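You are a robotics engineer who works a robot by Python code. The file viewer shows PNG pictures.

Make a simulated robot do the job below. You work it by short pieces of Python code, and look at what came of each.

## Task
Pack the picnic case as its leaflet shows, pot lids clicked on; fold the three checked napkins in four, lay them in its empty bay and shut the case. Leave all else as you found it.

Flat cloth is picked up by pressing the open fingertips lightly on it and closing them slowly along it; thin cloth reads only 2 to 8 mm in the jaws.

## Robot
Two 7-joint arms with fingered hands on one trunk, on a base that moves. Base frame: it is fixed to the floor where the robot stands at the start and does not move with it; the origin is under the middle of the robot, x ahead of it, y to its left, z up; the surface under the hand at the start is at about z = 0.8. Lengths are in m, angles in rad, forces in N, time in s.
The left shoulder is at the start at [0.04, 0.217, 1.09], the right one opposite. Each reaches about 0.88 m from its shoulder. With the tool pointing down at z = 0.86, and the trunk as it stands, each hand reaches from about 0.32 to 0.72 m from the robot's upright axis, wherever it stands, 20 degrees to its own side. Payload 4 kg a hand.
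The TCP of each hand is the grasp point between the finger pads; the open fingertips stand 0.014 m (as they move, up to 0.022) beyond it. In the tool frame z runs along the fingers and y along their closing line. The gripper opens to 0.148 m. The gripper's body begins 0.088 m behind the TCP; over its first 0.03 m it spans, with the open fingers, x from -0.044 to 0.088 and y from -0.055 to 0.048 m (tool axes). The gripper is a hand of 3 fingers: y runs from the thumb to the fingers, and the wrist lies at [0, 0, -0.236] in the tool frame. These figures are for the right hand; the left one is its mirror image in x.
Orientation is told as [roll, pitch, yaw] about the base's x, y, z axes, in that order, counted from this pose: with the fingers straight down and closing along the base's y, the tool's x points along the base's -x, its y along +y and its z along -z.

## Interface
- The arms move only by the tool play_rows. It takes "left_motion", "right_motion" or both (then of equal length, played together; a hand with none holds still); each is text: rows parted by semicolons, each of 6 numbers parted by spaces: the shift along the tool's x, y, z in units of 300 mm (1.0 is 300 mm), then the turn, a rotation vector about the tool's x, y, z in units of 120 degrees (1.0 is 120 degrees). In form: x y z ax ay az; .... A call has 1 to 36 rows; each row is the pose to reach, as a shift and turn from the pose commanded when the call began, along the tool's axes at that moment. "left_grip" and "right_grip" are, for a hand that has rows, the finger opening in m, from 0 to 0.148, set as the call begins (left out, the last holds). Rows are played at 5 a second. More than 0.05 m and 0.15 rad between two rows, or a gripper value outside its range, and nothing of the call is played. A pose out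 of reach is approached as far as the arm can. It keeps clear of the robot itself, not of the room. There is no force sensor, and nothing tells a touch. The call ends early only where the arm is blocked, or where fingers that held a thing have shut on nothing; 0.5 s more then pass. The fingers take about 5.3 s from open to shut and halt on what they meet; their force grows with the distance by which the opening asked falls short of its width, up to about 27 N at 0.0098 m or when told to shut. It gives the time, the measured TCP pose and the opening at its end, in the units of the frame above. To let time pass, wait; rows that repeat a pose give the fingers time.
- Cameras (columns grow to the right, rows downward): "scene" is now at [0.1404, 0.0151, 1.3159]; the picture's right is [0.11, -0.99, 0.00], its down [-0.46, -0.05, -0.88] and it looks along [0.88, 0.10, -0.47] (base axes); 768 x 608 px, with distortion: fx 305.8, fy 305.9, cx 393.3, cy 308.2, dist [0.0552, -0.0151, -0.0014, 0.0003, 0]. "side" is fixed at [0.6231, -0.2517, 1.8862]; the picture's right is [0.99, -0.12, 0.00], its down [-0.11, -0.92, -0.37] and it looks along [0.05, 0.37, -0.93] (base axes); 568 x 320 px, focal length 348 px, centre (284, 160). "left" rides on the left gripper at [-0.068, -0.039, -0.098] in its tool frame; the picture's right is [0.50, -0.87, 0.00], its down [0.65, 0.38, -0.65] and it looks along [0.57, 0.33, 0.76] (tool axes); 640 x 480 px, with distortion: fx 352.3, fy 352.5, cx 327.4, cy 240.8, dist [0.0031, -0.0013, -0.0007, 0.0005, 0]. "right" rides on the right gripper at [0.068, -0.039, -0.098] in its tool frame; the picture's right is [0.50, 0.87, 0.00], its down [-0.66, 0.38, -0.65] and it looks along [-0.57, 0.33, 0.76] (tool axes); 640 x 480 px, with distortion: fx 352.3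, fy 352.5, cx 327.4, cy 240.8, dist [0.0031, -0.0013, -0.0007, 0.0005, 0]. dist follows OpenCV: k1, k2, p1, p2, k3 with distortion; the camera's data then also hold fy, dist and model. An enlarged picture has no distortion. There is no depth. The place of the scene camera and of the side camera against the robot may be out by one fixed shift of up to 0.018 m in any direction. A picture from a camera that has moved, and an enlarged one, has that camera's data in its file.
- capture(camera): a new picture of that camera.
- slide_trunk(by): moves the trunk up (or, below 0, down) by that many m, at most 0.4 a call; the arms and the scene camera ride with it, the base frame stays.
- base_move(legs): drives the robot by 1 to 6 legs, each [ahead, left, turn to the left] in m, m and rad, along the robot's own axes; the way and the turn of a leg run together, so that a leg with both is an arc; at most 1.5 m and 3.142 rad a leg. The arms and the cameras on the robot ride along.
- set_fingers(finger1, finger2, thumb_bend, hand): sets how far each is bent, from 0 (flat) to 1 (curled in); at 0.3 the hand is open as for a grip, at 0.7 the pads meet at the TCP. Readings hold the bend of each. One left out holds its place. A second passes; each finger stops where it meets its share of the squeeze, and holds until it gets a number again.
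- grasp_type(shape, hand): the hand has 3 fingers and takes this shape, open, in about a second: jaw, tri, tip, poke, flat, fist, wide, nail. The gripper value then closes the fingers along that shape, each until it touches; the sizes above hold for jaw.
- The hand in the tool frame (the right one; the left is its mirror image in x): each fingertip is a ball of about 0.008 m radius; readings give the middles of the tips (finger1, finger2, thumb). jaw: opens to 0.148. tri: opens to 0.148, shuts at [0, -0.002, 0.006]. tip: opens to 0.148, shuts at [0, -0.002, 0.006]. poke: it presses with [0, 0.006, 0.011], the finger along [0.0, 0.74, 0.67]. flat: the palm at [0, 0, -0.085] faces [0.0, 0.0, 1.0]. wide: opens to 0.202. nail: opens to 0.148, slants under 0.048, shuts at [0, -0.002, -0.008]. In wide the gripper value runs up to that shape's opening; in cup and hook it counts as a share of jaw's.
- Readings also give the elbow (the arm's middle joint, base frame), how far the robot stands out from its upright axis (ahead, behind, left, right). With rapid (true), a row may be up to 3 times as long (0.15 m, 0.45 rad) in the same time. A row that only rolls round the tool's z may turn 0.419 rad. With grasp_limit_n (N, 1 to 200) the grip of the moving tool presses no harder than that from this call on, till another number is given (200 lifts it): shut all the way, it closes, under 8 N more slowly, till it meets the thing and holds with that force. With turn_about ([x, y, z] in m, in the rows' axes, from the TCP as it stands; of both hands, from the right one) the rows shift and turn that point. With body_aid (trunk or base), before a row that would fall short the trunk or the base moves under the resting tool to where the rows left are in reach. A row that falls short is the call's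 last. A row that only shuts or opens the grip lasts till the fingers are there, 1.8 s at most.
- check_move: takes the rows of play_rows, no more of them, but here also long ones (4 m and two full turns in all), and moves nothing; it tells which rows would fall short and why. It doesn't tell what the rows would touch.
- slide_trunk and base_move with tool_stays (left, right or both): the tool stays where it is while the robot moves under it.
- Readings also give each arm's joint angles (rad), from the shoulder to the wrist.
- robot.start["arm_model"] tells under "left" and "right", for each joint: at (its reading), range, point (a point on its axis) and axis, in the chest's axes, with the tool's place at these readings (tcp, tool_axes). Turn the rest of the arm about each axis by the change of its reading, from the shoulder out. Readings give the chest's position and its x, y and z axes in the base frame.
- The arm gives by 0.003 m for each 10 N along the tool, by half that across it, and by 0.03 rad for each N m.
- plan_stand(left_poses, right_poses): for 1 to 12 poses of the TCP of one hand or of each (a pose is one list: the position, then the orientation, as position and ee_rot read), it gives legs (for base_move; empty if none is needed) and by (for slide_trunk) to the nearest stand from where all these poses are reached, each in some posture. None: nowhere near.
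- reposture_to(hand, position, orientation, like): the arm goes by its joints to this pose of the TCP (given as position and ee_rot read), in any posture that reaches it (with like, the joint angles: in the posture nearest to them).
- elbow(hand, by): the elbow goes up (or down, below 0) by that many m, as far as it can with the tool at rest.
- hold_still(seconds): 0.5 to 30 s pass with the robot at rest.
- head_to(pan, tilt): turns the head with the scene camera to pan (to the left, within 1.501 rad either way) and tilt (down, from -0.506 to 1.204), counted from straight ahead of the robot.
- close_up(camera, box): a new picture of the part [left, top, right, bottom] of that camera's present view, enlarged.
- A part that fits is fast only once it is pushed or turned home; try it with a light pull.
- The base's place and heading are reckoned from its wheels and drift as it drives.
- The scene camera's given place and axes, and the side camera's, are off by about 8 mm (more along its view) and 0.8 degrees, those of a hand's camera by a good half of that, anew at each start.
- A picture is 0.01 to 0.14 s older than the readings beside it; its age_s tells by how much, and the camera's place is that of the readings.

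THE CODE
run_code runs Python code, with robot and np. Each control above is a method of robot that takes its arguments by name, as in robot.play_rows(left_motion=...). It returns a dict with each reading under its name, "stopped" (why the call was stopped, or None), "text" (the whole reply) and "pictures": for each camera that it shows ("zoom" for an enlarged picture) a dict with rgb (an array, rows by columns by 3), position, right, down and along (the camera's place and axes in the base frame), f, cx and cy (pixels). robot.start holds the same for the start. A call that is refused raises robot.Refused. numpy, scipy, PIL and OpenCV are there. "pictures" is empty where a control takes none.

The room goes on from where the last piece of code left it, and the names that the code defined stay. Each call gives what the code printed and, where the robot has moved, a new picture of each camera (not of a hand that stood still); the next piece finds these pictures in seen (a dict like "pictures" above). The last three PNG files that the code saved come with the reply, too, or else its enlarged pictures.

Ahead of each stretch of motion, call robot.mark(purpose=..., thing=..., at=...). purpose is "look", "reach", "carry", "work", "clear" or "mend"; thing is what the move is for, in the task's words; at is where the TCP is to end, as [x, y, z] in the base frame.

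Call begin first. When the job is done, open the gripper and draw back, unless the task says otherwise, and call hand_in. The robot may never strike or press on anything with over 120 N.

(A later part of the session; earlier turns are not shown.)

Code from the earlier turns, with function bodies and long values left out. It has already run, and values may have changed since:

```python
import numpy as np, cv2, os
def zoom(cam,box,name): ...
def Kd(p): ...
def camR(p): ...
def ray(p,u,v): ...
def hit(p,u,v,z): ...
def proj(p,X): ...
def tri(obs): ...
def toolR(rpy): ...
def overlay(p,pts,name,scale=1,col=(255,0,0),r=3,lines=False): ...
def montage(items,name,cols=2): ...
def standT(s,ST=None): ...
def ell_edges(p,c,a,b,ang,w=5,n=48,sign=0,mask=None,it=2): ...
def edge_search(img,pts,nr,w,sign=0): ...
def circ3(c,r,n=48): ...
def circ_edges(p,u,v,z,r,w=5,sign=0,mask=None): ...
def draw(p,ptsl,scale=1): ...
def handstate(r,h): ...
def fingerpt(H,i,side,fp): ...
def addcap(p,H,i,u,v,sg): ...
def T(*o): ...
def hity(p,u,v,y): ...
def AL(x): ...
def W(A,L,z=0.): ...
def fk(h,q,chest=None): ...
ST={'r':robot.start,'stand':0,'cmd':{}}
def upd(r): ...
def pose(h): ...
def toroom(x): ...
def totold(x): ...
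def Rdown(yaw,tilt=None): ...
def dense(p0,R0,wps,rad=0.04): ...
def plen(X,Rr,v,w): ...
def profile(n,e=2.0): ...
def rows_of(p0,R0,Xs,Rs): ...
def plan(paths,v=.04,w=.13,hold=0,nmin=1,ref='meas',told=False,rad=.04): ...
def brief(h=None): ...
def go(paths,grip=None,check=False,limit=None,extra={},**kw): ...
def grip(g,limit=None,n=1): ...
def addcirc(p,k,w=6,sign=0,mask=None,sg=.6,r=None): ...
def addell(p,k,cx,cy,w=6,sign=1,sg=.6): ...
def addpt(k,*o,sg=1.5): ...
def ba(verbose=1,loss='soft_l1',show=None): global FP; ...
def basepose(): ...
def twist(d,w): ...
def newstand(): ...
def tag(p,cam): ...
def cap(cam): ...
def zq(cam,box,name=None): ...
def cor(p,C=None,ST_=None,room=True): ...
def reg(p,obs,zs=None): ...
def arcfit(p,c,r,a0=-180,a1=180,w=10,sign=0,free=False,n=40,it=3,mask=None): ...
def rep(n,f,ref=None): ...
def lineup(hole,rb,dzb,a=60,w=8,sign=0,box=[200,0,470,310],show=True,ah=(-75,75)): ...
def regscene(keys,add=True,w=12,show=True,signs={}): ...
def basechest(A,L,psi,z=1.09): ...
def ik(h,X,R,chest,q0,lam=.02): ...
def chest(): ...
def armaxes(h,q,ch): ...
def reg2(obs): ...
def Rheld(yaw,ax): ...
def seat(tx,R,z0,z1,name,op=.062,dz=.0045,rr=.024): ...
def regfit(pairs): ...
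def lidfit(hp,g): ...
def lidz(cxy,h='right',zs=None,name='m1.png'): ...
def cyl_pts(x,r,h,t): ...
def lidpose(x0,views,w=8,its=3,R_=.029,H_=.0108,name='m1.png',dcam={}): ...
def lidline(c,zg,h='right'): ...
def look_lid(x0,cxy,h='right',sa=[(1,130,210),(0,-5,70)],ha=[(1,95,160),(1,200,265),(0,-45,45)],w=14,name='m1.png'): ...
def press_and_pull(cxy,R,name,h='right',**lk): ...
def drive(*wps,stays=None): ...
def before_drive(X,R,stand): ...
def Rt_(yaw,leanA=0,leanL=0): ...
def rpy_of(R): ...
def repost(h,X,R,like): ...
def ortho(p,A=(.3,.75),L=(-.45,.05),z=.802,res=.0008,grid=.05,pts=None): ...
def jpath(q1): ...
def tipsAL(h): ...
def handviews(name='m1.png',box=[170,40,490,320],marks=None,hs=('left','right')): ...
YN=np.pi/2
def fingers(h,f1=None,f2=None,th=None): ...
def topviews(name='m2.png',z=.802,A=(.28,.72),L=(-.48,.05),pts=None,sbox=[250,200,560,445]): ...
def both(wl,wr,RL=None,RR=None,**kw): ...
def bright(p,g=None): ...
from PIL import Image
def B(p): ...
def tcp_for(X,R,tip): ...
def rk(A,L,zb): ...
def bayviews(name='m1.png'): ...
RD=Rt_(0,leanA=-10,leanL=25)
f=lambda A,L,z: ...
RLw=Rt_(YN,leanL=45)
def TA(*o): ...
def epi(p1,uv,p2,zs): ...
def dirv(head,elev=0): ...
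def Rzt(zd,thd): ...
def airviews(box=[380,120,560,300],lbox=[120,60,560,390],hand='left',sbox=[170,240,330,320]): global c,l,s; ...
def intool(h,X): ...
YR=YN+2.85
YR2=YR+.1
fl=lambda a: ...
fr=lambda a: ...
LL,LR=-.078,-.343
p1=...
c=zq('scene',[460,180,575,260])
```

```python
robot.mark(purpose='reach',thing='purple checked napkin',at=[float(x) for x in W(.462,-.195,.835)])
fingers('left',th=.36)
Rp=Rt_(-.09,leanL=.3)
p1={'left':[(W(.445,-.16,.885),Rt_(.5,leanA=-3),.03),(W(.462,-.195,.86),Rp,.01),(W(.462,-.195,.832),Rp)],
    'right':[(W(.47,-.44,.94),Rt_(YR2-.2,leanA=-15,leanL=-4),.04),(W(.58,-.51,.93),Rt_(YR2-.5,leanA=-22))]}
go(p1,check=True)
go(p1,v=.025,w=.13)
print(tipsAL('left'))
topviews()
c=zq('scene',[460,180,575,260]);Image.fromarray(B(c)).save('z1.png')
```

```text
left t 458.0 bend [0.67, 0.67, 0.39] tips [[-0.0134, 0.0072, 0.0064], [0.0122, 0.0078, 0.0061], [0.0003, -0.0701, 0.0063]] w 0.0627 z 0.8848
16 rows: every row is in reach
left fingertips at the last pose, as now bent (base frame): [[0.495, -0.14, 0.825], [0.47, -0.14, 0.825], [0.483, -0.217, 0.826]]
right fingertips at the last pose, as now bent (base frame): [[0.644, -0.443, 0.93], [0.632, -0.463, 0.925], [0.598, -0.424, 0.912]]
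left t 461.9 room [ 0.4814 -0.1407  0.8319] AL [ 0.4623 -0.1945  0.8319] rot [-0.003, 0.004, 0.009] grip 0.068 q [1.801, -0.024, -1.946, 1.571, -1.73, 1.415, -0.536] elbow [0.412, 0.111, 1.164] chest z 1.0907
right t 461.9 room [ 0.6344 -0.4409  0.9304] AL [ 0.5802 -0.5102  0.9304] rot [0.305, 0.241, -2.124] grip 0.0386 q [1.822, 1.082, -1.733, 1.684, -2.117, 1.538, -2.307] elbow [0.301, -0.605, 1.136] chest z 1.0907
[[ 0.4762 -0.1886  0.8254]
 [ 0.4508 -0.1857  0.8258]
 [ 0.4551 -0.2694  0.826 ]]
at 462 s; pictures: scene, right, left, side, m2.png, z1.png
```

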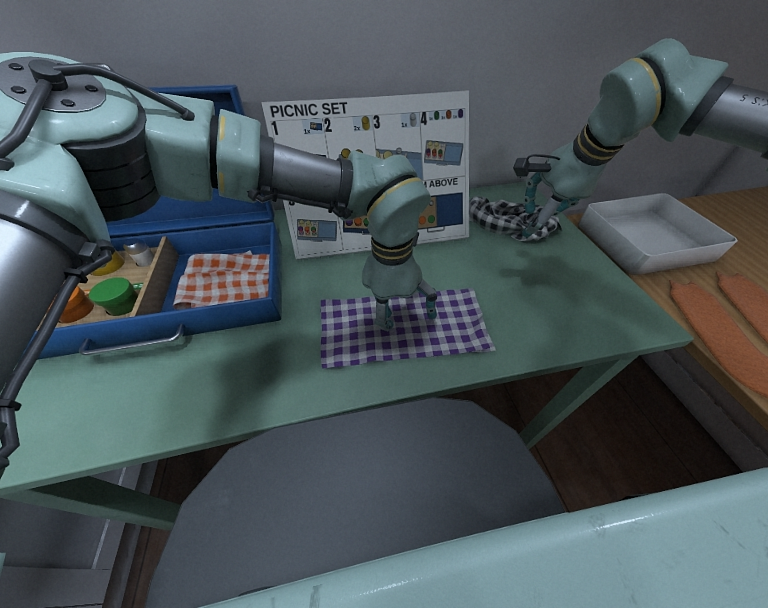

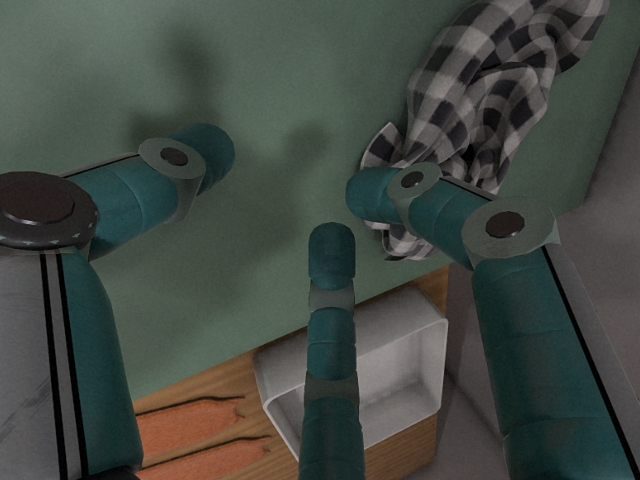

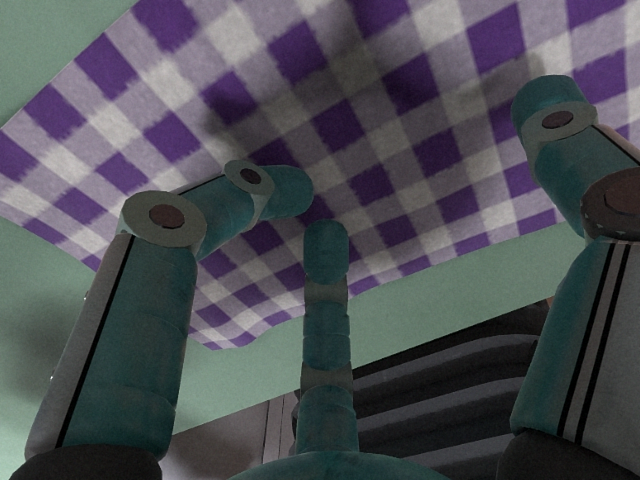

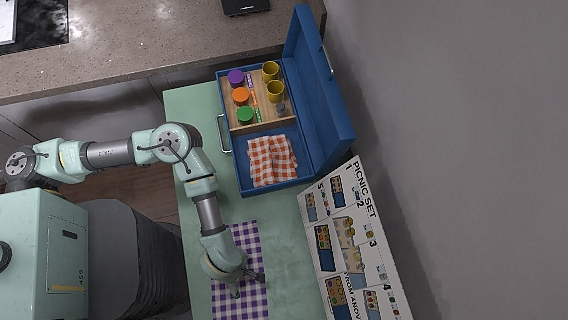

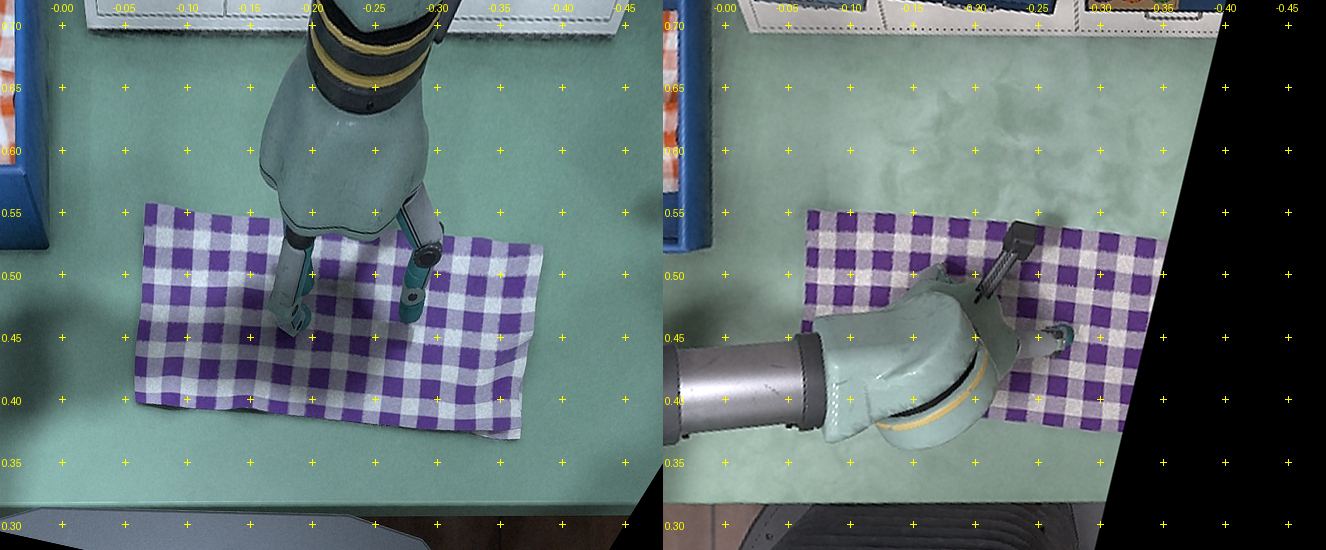

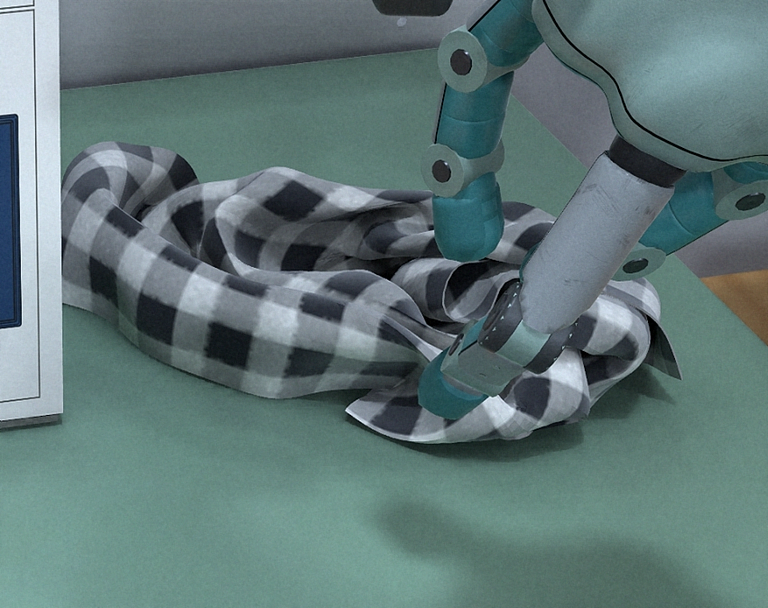

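```python
robot.mark(purpose='work',thing='purple checked napkin',at=[float(x) for x in W(.462,-.195,.8125)])
go({'left':[(W(.462,-.195,.8125),Rp)]},v=.012)
print(tipsAL('left'))
fingers('left',th=.55);fingers('left',th=.74)
topviews()
```

```text
left t 463.1 room [ 0.4812 -0.1411  0.8153] AL [ 0.462  -0.1949  0.8153] rot [-0.002, -0.005, 0.011] grip 0.0679 q [1.773, -0.031, -1.963, 1.569, -1.758, 1.391, -0.51] elbow [0.414, 0.108, 1.153] chest z 1.0908
[[ 0.4749 -0.1884  0.8087]
 [ 0.4516 -0.1867  0.8082]
 [ 0.455  -0.2698  0.8093]]
left t 464.4 bend [0.67, 0.68, 0.54] tips [[-0.0122, 0.0058, 0.0047], [0.011, 0.0063, 0.0043], [-0.0007, -0.0379, 0.0055]] w 0.0308 z 0.8151
left t 466.1 bend [0.67, 0.68, 0.66] tips [[-0.0131, 0.0063, 0.0049], [0.0112, 0.0072, 0.0038], [0.0003, -0.0154, 0.0053]] w 0.0101 z 0.8157
at 467 s; pictures: scene, left, side, m2.png
```

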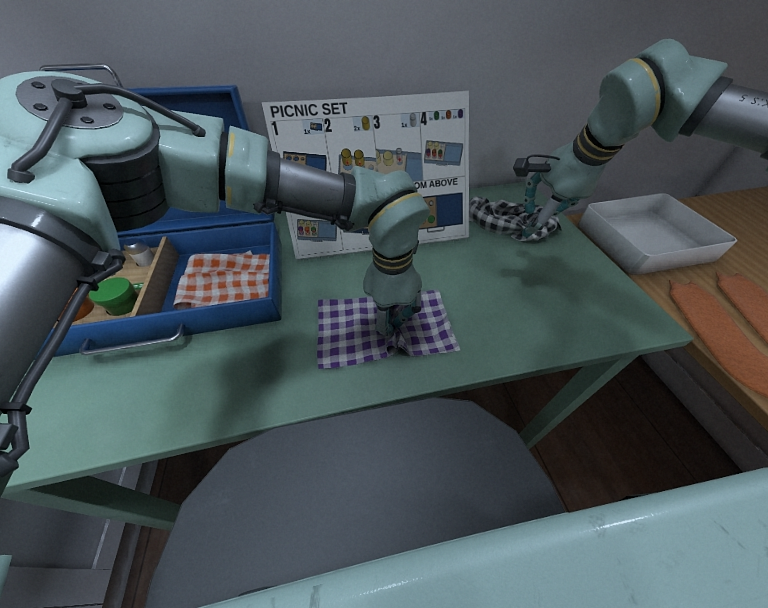

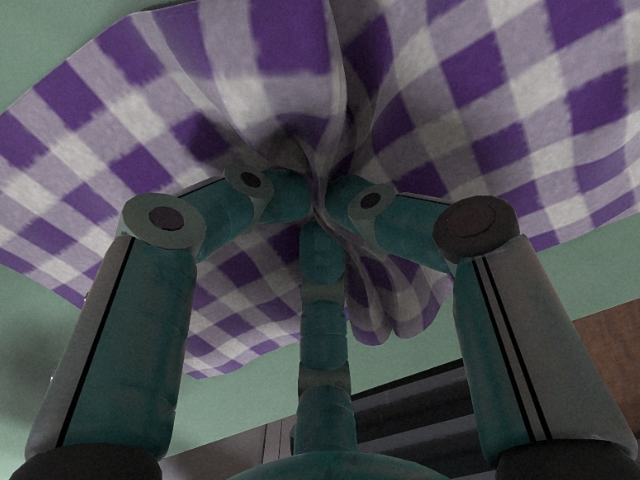

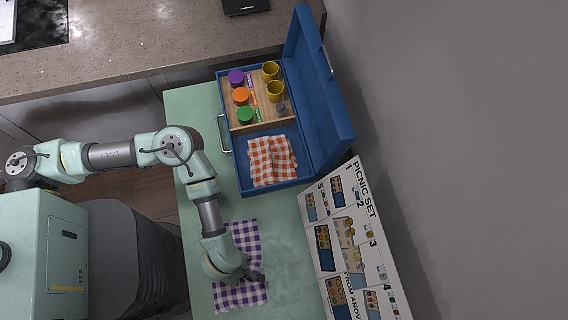

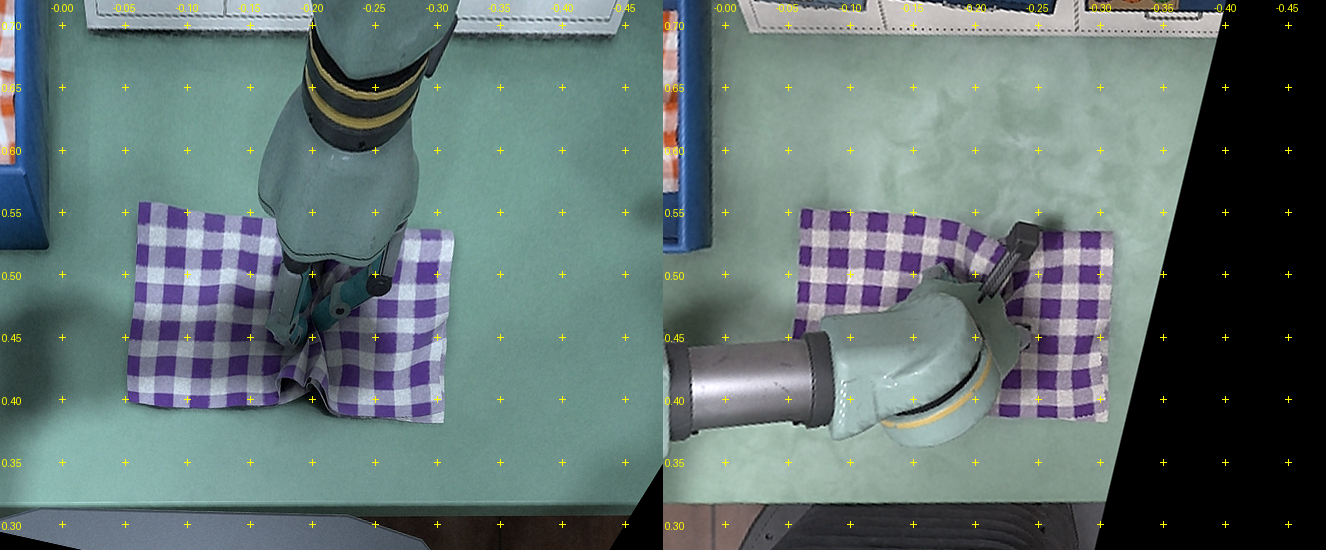

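```python
robot.mark(purpose='carry',thing='purple checked napkin',at=[float(x) for x in W(.60,-.04,.985)])
RC=Rt_(0,leanA=-8,leanL=8)
p1={'left':[(W(.465,-.195,.975),Rp,.04),(W(.55,-.10,.99),Rt_(-.04,leanA=-4,leanL=4),.04),(W(.60,-.04,.985),RC)]}
go(p1,check=True)
go(p1,v=.02)
a=zq('scene',[200,150,400,340]);b=zq('side',[200,120,350,250])
montage([B(a),B(b)],'m1.png')
```

```text
11 rows: every row is in reach
left fingertips at the last pose, as now bent (base frame): [[0.614, 0.029, 0.977], [0.594, 0.027, 0.974], [0.605, 0.012, 0.978]]
left t 471.1 room [0.6    0.0284 0.9818] AL [ 0.5994 -0.04    0.9818] rot [-0.136, -0.136, 0.108] grip 0.0035 q [2.005, 0.367, -1.906, 1.421, -1.634, 1.527, -1.019] elbow [0.367, 0.248, 1.23] chest z 1.0907
at 472 s; pictures: scene, left, side, m1.png
```

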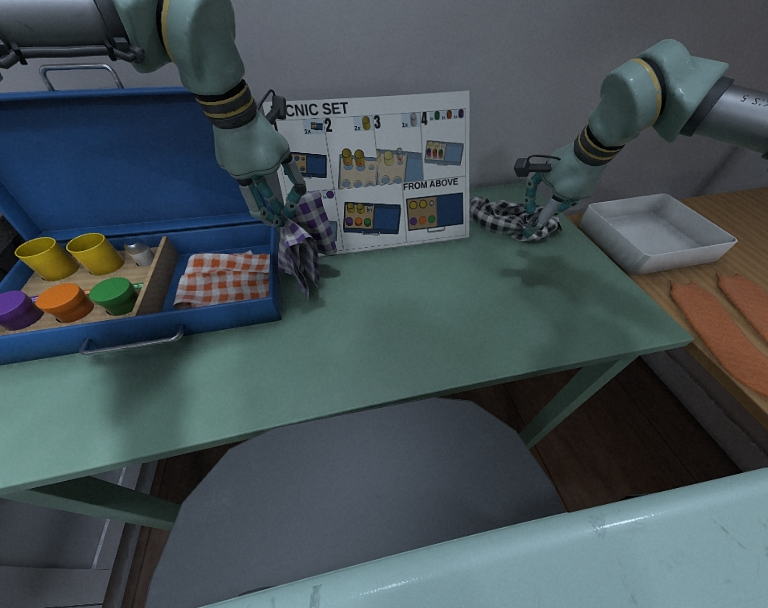

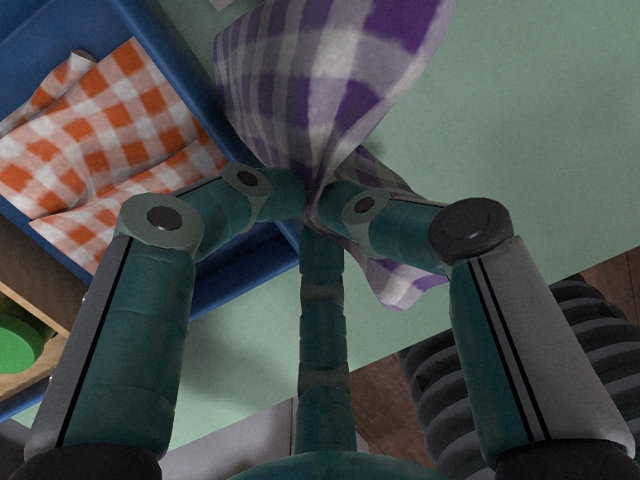

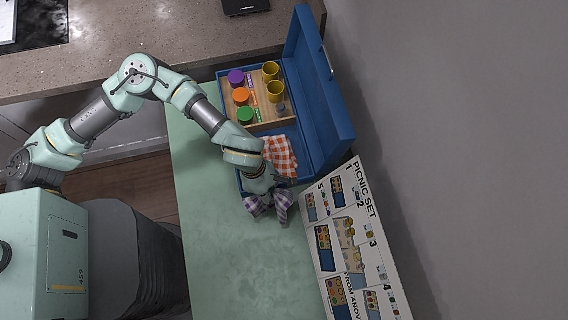

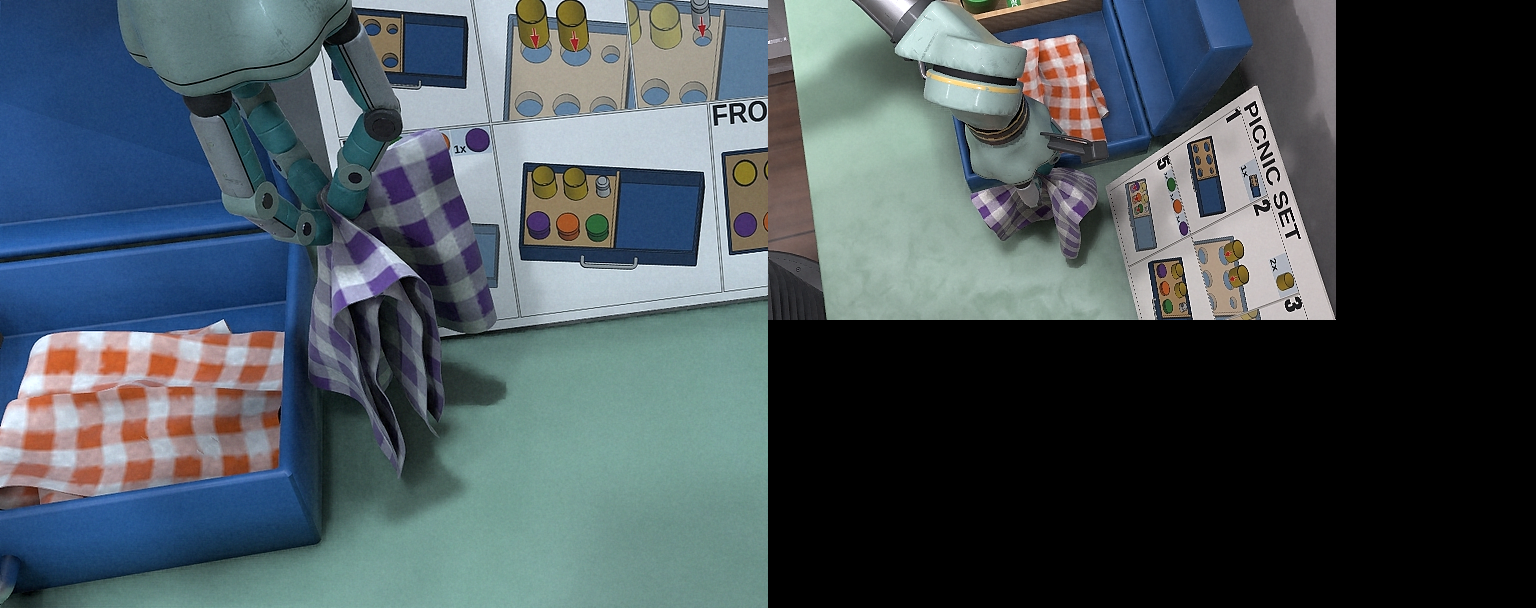

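```python
robot.mark(purpose='carry',thing='purple checked napkin',at=[float(x) for x in W(.638,.18,.875)])
p1={'left':[(W(.612,-.005,.966),Rt_(0,leanA=-10,leanL=12),.02),(W(.63,.06,.943),Rt_(0,leanA=-10,leanL=18),.03),(W(.636,.13,.908),Rt_(0,leanA=-10,leanL=24),.03),(W(.638,.178,.88),RD)]}
go(p1,v=.018,w=.1)
bayviews()
```

```text
left t 476.2 room [0.6139 0.2496 0.8799] AL [0.6383 0.1781 0.8799] rot [-0.44, -0.169, 0.138] grip 0.0035 q [1.702, 0.85, -1.806, 1.262, -1.473, 1.344, -1.627] elbow [0.295, 0.394, 1.119] chest z 1.0907
at 476 s; pictures: scene, left, side, m1.png
```

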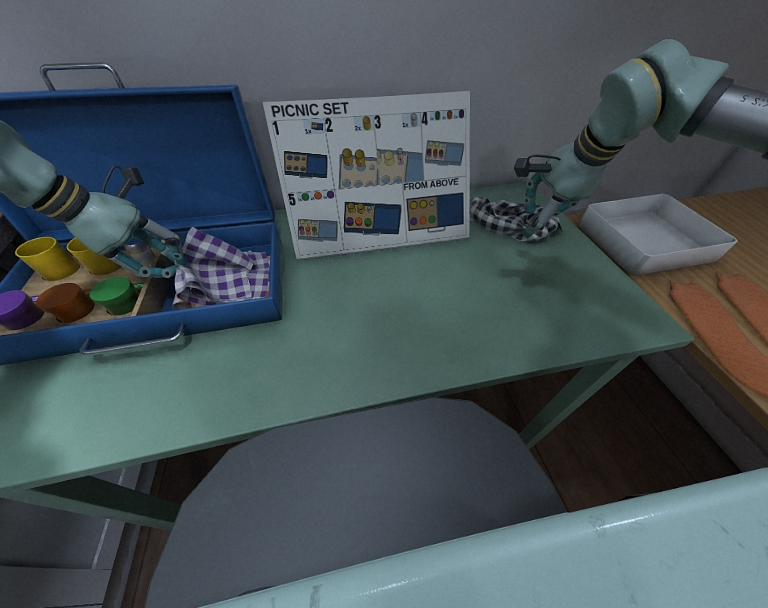

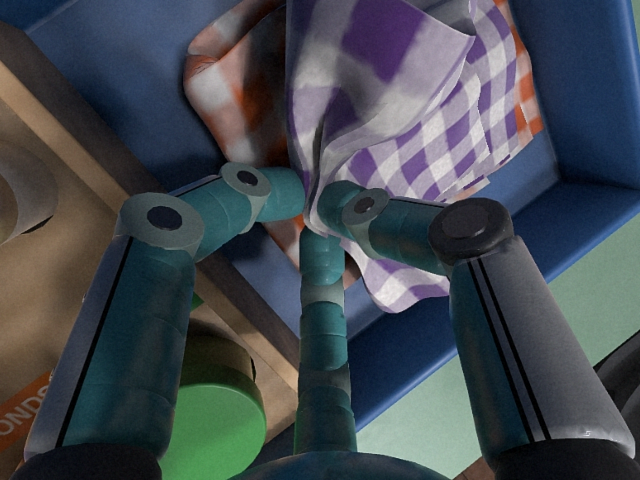

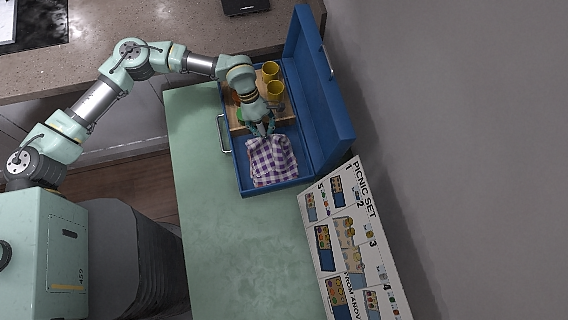

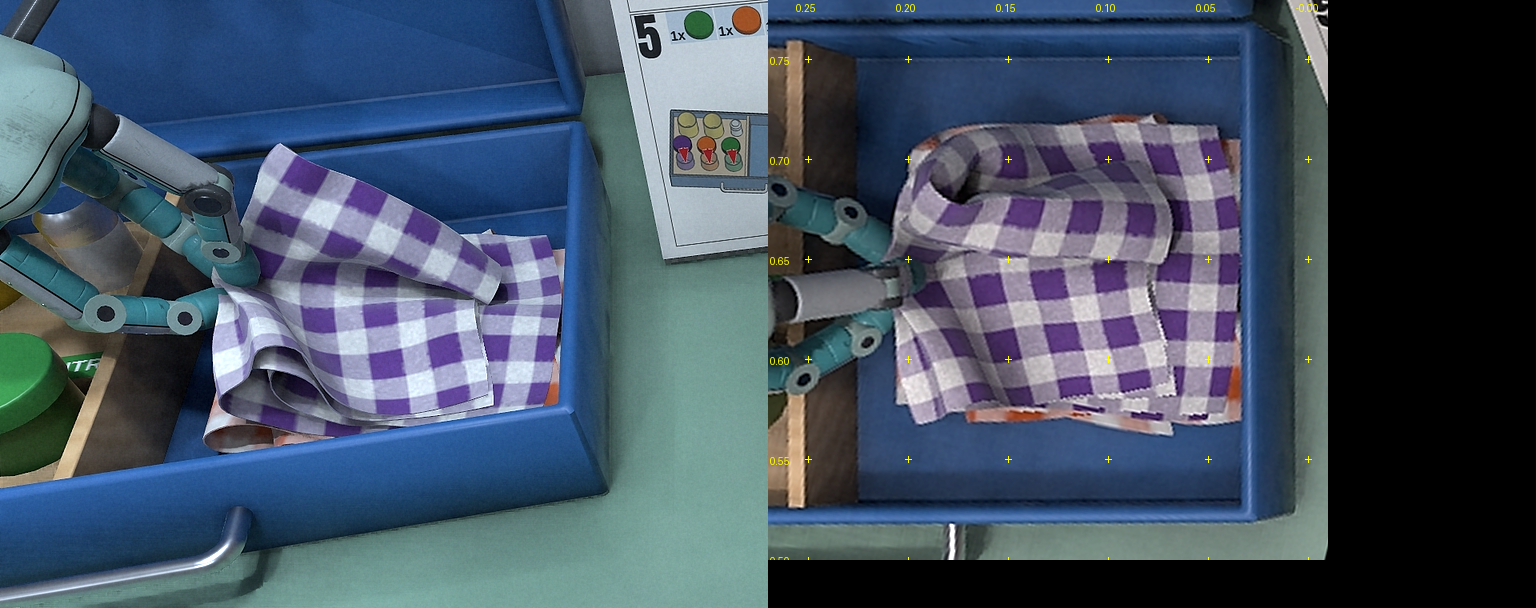

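```python
go({'left':[(W(.638,.18,.865),RD)]},v=.012)
robot.mark(purpose='clear',thing='purple checked napkin',at=[float(x) for x in W(.636,.19,.92)])
fingers('left',th=.50)
go({'left':[(W(.636,.192,.92),RD)]},v=.02)
bayviews()
```

```text
left t 477.4 room [0.6136 0.2511 0.8652] AL [0.6382 0.1797 0.8652] rot [-0.44, -0.169, 0.136] grip 0.0035 q [1.672, 0.852, -1.803, 1.26, -1.471, 1.316, -1.63] elbow [0.295, 0.395, 1.111] chest z 1.0907
left t 479.0 bend [0.67, 0.67, 0.57] tips [[-0.0136, 0.0075, 0.006], [0.0119, 0.0067, 0.0059], [0.0002, -0.0308, 0.0067]] w 0.0251 z 0.865
left t 480.6 room [0.6098 0.2637 0.9198] AL [0.6358 0.1926 0.9198] rot [-0.44, -0.169, 0.136] grip 0.0384 q [1.792, 0.864, -1.838, 1.239, -1.456, 1.433, -1.679] elbow [0.287, 0.398, 1.141] chest z 1.0903
at 481 s; pictures: scene, left, side, m1.png
```

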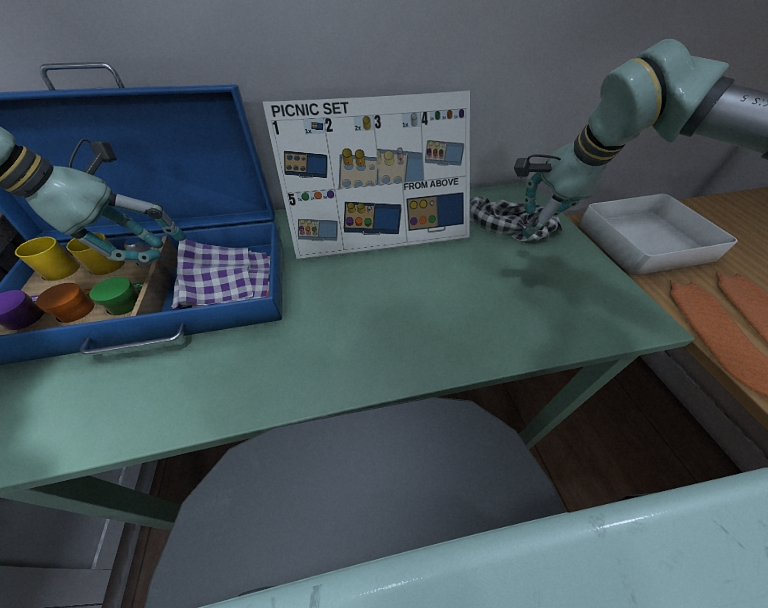

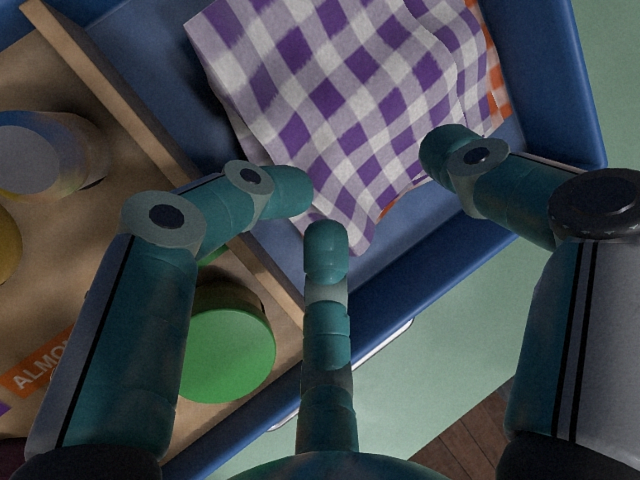

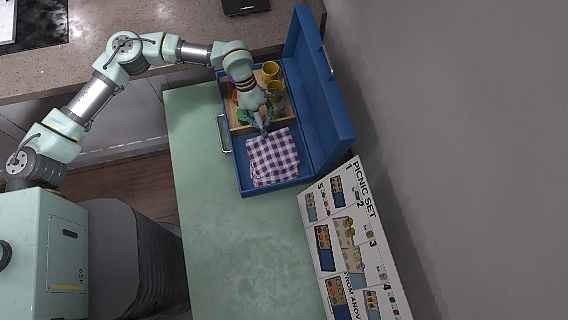

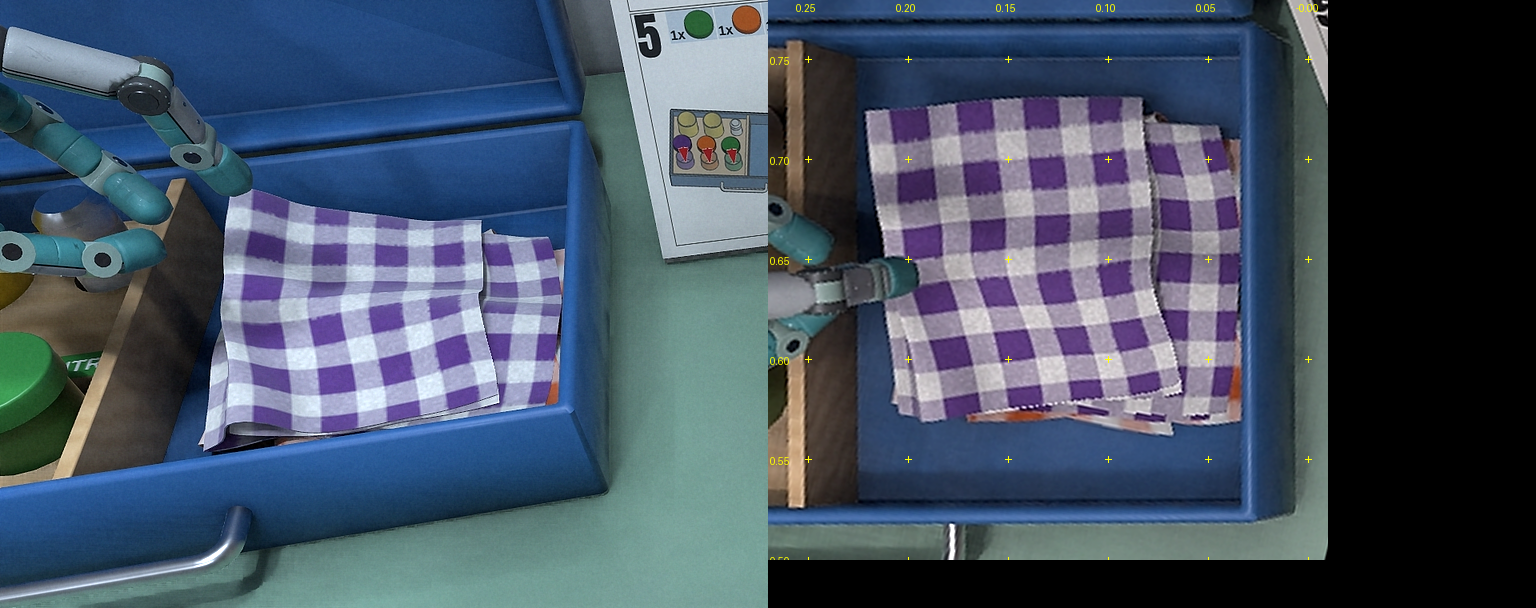

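```python
c=zq('scene',[490,205,575,255]);l=zq('right',[330,80,490,200])
Image.fromarray(B(c)).save('z1.png');Image.fromarray(B(l)).save('z2.png')
l2=zq('right',[320,0,640,280]);Image.fromarray(B(l2)).save('z3.png')
```

```text
at 481 s; pictures: z1.png, z2.png, z3.png
```

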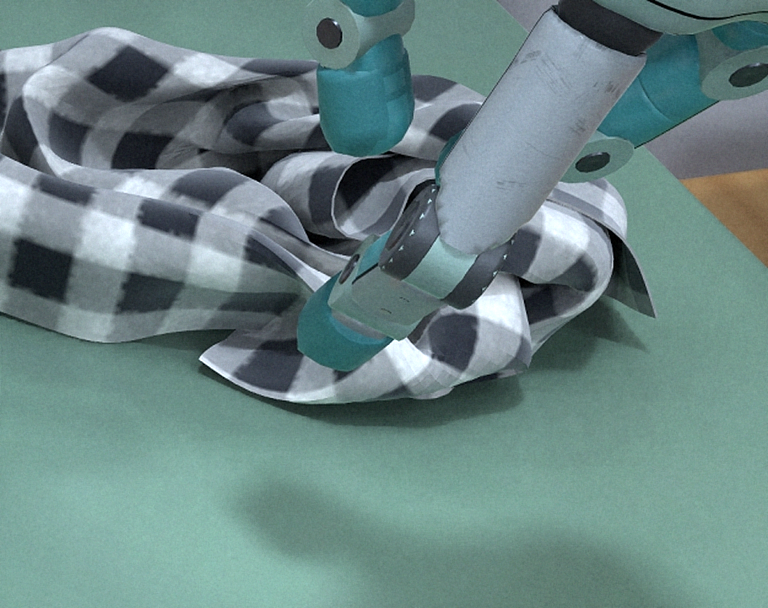

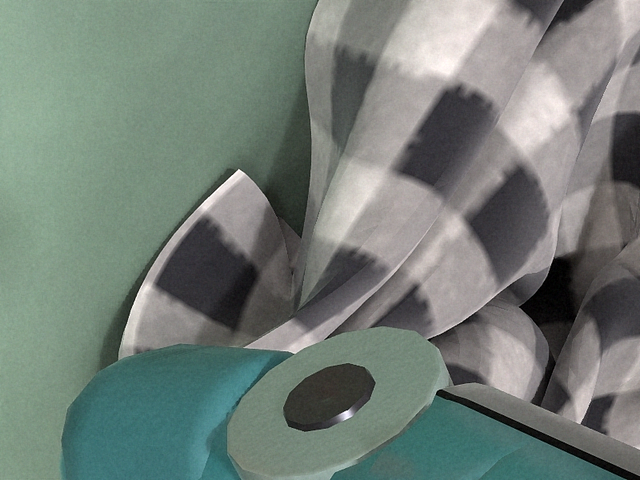

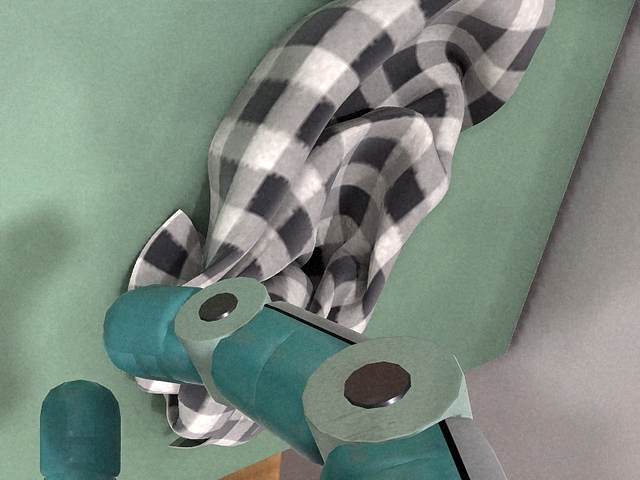

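```python
print('A',TA((c,199,359),(l,238,169)))
print('A edge1',TA((c,255,391),(l,153,275)),TA((c,293,403),(l,128,330)))
print('A edge2',TA((c,237,331),(l,278,222)))
print('B',TA((c,656,318),(l2,168,447)))
print('B up',TA((c,622,238),(l2,215,447)))
print(epi(c,(293,403),l,[.805,.81,.815,.82,.825]))
print(epi(c,(237,331),l,[.80,.805,.81,.815,.82]))
print(epi(c,(622,238),l2,[.81,.82,.83,.84,.85]))
```

```text
A (array([ 0.674, -0.546,  0.801]), array([0.0003, 0.0003]))
A edge1 (array([ 0.656, -0.557,  0.802]), array([0.003, 0.003])) (array([ 0.65 , -0.566,  0.801]), array([0.0035, 0.0035]))
A edge2 (array([ 0.679, -0.558,  0.804]), array([0.0013, 0.0013]))
B (array([ 0.655, -0.671,  0.809]), array([0.0005, 0.0005]))
B up (array([ 0.676, -0.668,  0.822]), array([0.0018, 0.0018]))
[[115.0, 288.0], [95.0, 284.0], [74.0, 280.0], [52.0, 276.0], [28.0, 271.0]]
[[287.0, 239.0], [272.0, 235.0], [256.0, 230.0], [238.0, 225.0], [220.0, 220.0]]
[[224.0, 437.0], [214.0, 440.0], [203.0, 444.0], [190.0, 447.0], [176.0, 452.0]]
at 481 s; pictures: none, as the robot has not moved
```

```python
RBk=Rzt(dirv(-8,-50),dirv(82))
GB=W(.678,-.675,.822)
robot.mark(purpose='reach',thing='black checked napkin',at=[float(x) for x in GB-.07*RBk[:,2]])
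p1={'right':[(W(.60,-.62,.92),Rzt(dirv(-8,-58),dirv(105)),.03),(GB-.07*RBk[:,2],RBk)],
    'left':[(W(.59,.17,.99),Rt_(.3,leanA=-10,leanL=28),.04),(W(.50,-.02,1.04),RLw)]}
go(p1,check=True)
go(p1,v=.025,w=.12)
c=zq('scene',[505,190,600,255]);l=zq('right',[160,20,480,260])
Image.fromarray(B(c)).save('z1.png');Image.fromarray(B(l)).save('z2.png')
```

```text
15 rows: every row is in reach
left fingertips at the last pose, as now bent (base frame): [[0.494, 0.035, 1.027], [0.496, 0.018, 1.045], [0.547, 0.031, 1.036]]
right fingertips at the last pose, as now bent (base frame): [[0.711, -0.61, 0.879], [0.693, -0.61, 0.864], [0.704, -0.558, 0.871]]
right t 485.3 room [ 0.7047 -0.5929  0.8751] AL [ 0.6326 -0.6692  0.8751] rot [-0.005, 0.7, 3.093] grip 0.0386 q [1.463, 1.213, -1.524, 1.37, -2.096, 0.979, -1.452] elbow [0.265, -0.63, 1.076] chest z 1.0906
left t 485.3 room [0.4982 0.0375 1.0404] AL [ 0.4992 -0.0194  1.0404] rot [-0.002, 0.789, 1.665] grip 0.0384 q [1.93, 0.846, -1.709, 1.806, -1.143, 1.182, 0.518] elbow [0.282, 0.392, 1.181] chest z 1.0906
at 485 s; pictures: scene, right, left, side, z1.png, z2.png
```

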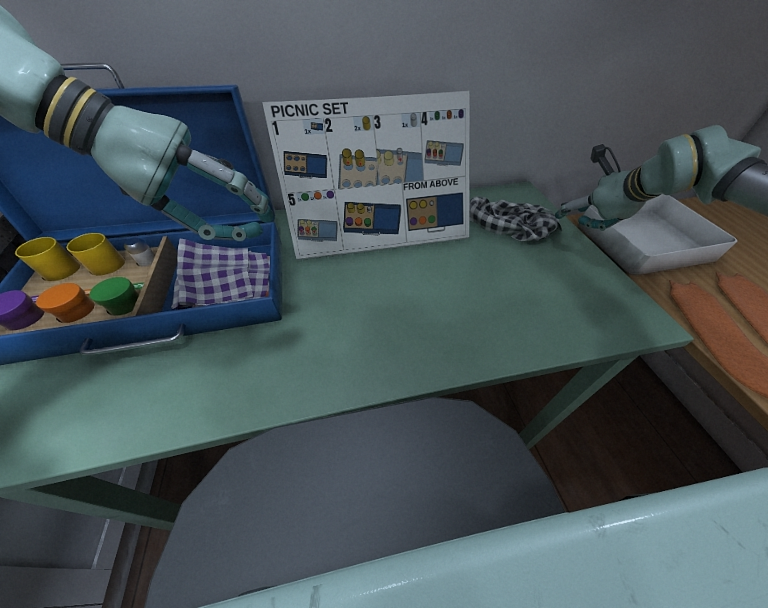

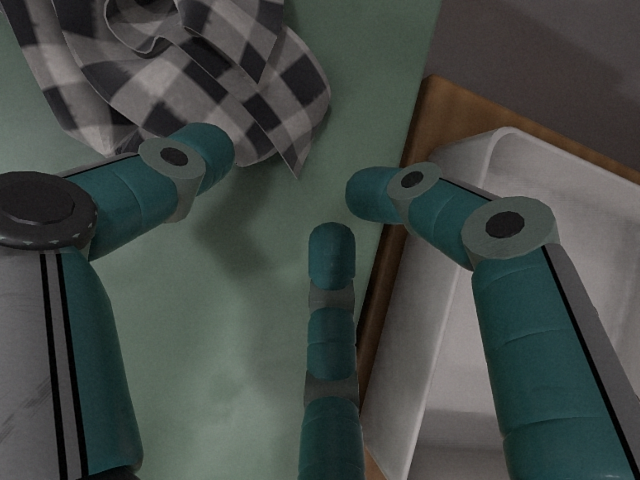

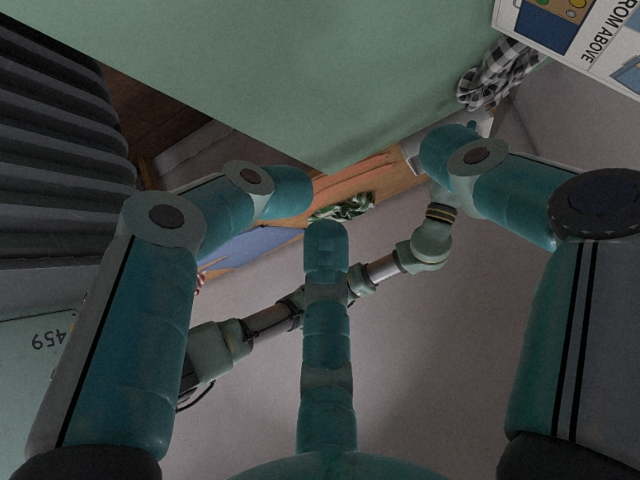

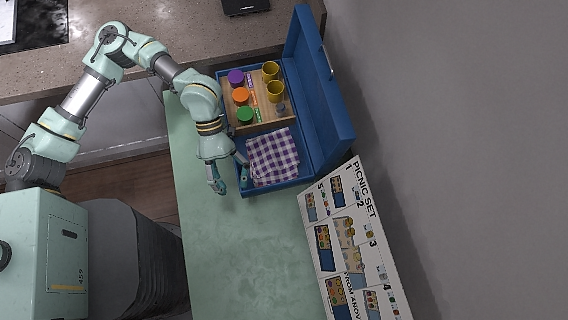

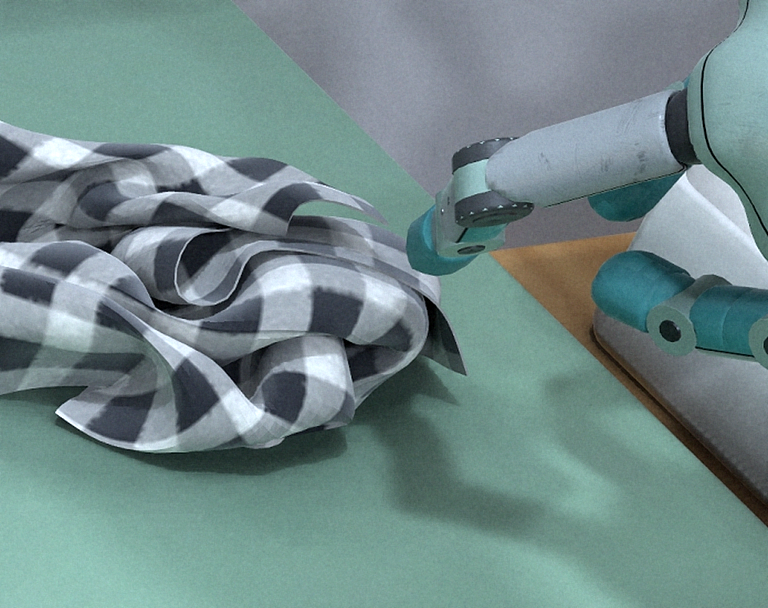

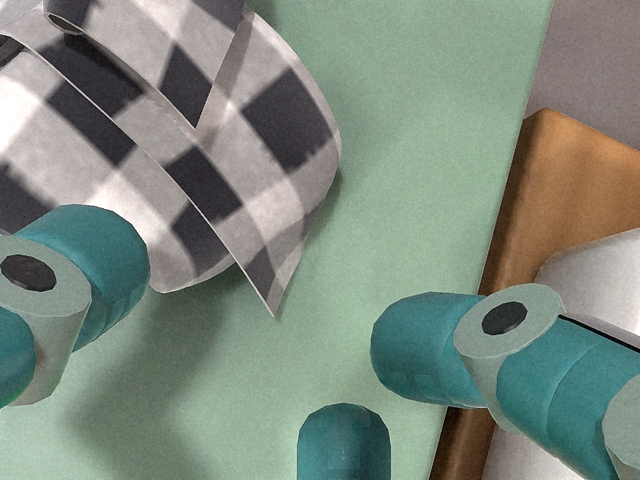

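```python
print('B',TA((c,466,375),(l,276,317)))
print('C',TA((c,285,236),(l,196,128)))
def oncurve(p1,uv,p2,poly,zs=np.arange(.80,.87,.0005)):
    P=np.array([hit(cor(p1),*uv,z) for z in zs]);q=proj(cor(p2),P);poly=np.array(poly,float)
    pts=np.concatenate([np.linspace(poly[i],poly[i+1],40) for i in range(len(poly)-1)])
    d=np.linalg.norm(q[:,None]-pts[None],axis=2).min(1);i=d.argmin();return np.round(AL(P[i]),3),round(d[i],1)
up=[(276,317),(235,260),(190,200),(145,150),(80,90),(30,50),(0,33)]
for uv in [(455,345),(440,312),(420,290),(380,268),(330,255)]: print('B upper',oncurve(c,uv,l,up))
lo=[(276,317),(300,255),(325,195),(341,150),(335,110),(300,55),(250,10)]
for uv in [(445,362),(425,353)]: print('B lower',oncurve(c,uv,l,lo))
ce=[(196,128),(220,70),(247,8)]
for uv in [(292,210),(315,200),(350,205),(385,220)]: print('C edge',oncurve(c,uv,l,ce))
ce2=[(196,128),(150,78),(85,30),(50,10)]
for uv in [(250,228),(210,220),(170,215)]: print('C edge2',oncurve(c,uv,l,ce2))
bu=[(150,285),(165,292),(200,282),(235,260)]
for uv in [(360,400),(390,378),(425,335)]: print('bulge',oncurve(c,uv,l,bu))
```

```text
B (array([ 0.655, -0.669,  0.81 ]), array([0.0001, 0.0001]))
C (array([ 0.693, -0.631,  0.832]), array([0.0102, 0.0102]))
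B upper (array([ 0.657, -0.662,  0.82 ]), np.float64(1.4))
B upper (array([ 0.66 , -0.654,  0.831]), np.float64(1.0))
B upper (array([ 0.663, -0.646,  0.837]), np.float64(1.2))
B upper (array([ 0.669, -0.635,  0.842]), np.float64(0.9))
B upper (array([ 0.676, -0.621,  0.844]), np.float64(1.0))
B lower (array([ 0.667, -0.671,  0.806]), np.float64(0.8))
B lower (array([ 0.678, -0.674,  0.801]), np.float64(0.6))
C edge (array([ 0.718, -0.639,  0.831]), np.float64(26.5))
C edge (array([ 0.711, -0.639,  0.838]), np.float64(12.7))
C edge (array([ 0.696, -0.639,  0.846]), np.float64(1.4))
C edge (array([ 0.678, -0.637,  0.853]), np.float64(0.7))
C edge2 (array([ 0.693, -0.605,  0.844]), np.float64(21.8))
C edge2 (array([ 0.707, -0.601,  0.839]), np.float64(84.6))
C edge2 (array([ 0.72 , -0.597,  0.833]), np.float64(141.1))
bulge (array([ 0.655, -0.636,  0.805]), np.float64(10.4))
bulge (array([ 0.652, -0.639,  0.815]), np.float64(0.7))
bulge (array([ 0.653, -0.646,  0.828]), np.float64(0.3))
at 485 s; pictures: none, as the robot has not moved
```

```python
zd=dirv(-5,-35);yl=dirv(85);xup=np.cross(zd,yl);xup*=np.sign(xup[2])
RB3=Rzt(zd,np.cos(np.radians(25))*yl-np.sin(np.radians(25))*xup)
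fingers('right',th=.60)
p1={'right':[(W(.625,-.672,.835),RB3,.012),(W(.645,-.673,.8235),RB3,.008),(W(.670,-.674,.823),RB3)]}
go(p1,check=True)
go(p1,v=.01,w=.08)
print(tipsAL('right'))
c=zq('scene',[515,200,590,252]);l=zq('right',[200,80,460,275])
Image.fromarray(B(c)).save('z1.png');Image.fromarray(B(l)).save('z2.png')
```

```text
right t 486.2 bend [0.67, 0.67, 0.6] tips [[0.0126, 0.0072, 0.0068], [-0.0119, 0.0068, 0.006], [-0.0001, -0.0272, 0.0061]] w 0.0213 z 0.8751
8 rows: every row is in reach
right fingertips at the last pose, as now bent (base frame): [[0.749, -0.605, 0.832], [0.737, -0.615, 0.814], [0.734, -0.58, 0.811]]
right t 489.9 room [ 0.7428 -0.594   0.8233] AL [ 0.6704 -0.6746  0.8233] rot [0.541, 0.833, -2.452] grip 0.0209 q [1.272, 1.169, -1.56, 1.269, -2.121, 0.415, -1.627] elbow [0.272, -0.623, 1.042] chest z 1.0906
[[ 0.6841 -0.677   0.8312]
 [ 0.6697 -0.6858  0.8134]
 [ 0.6709 -0.65    0.8103]]
at 490 s; pictures: scene, right, side, z1.png, z2.png
```

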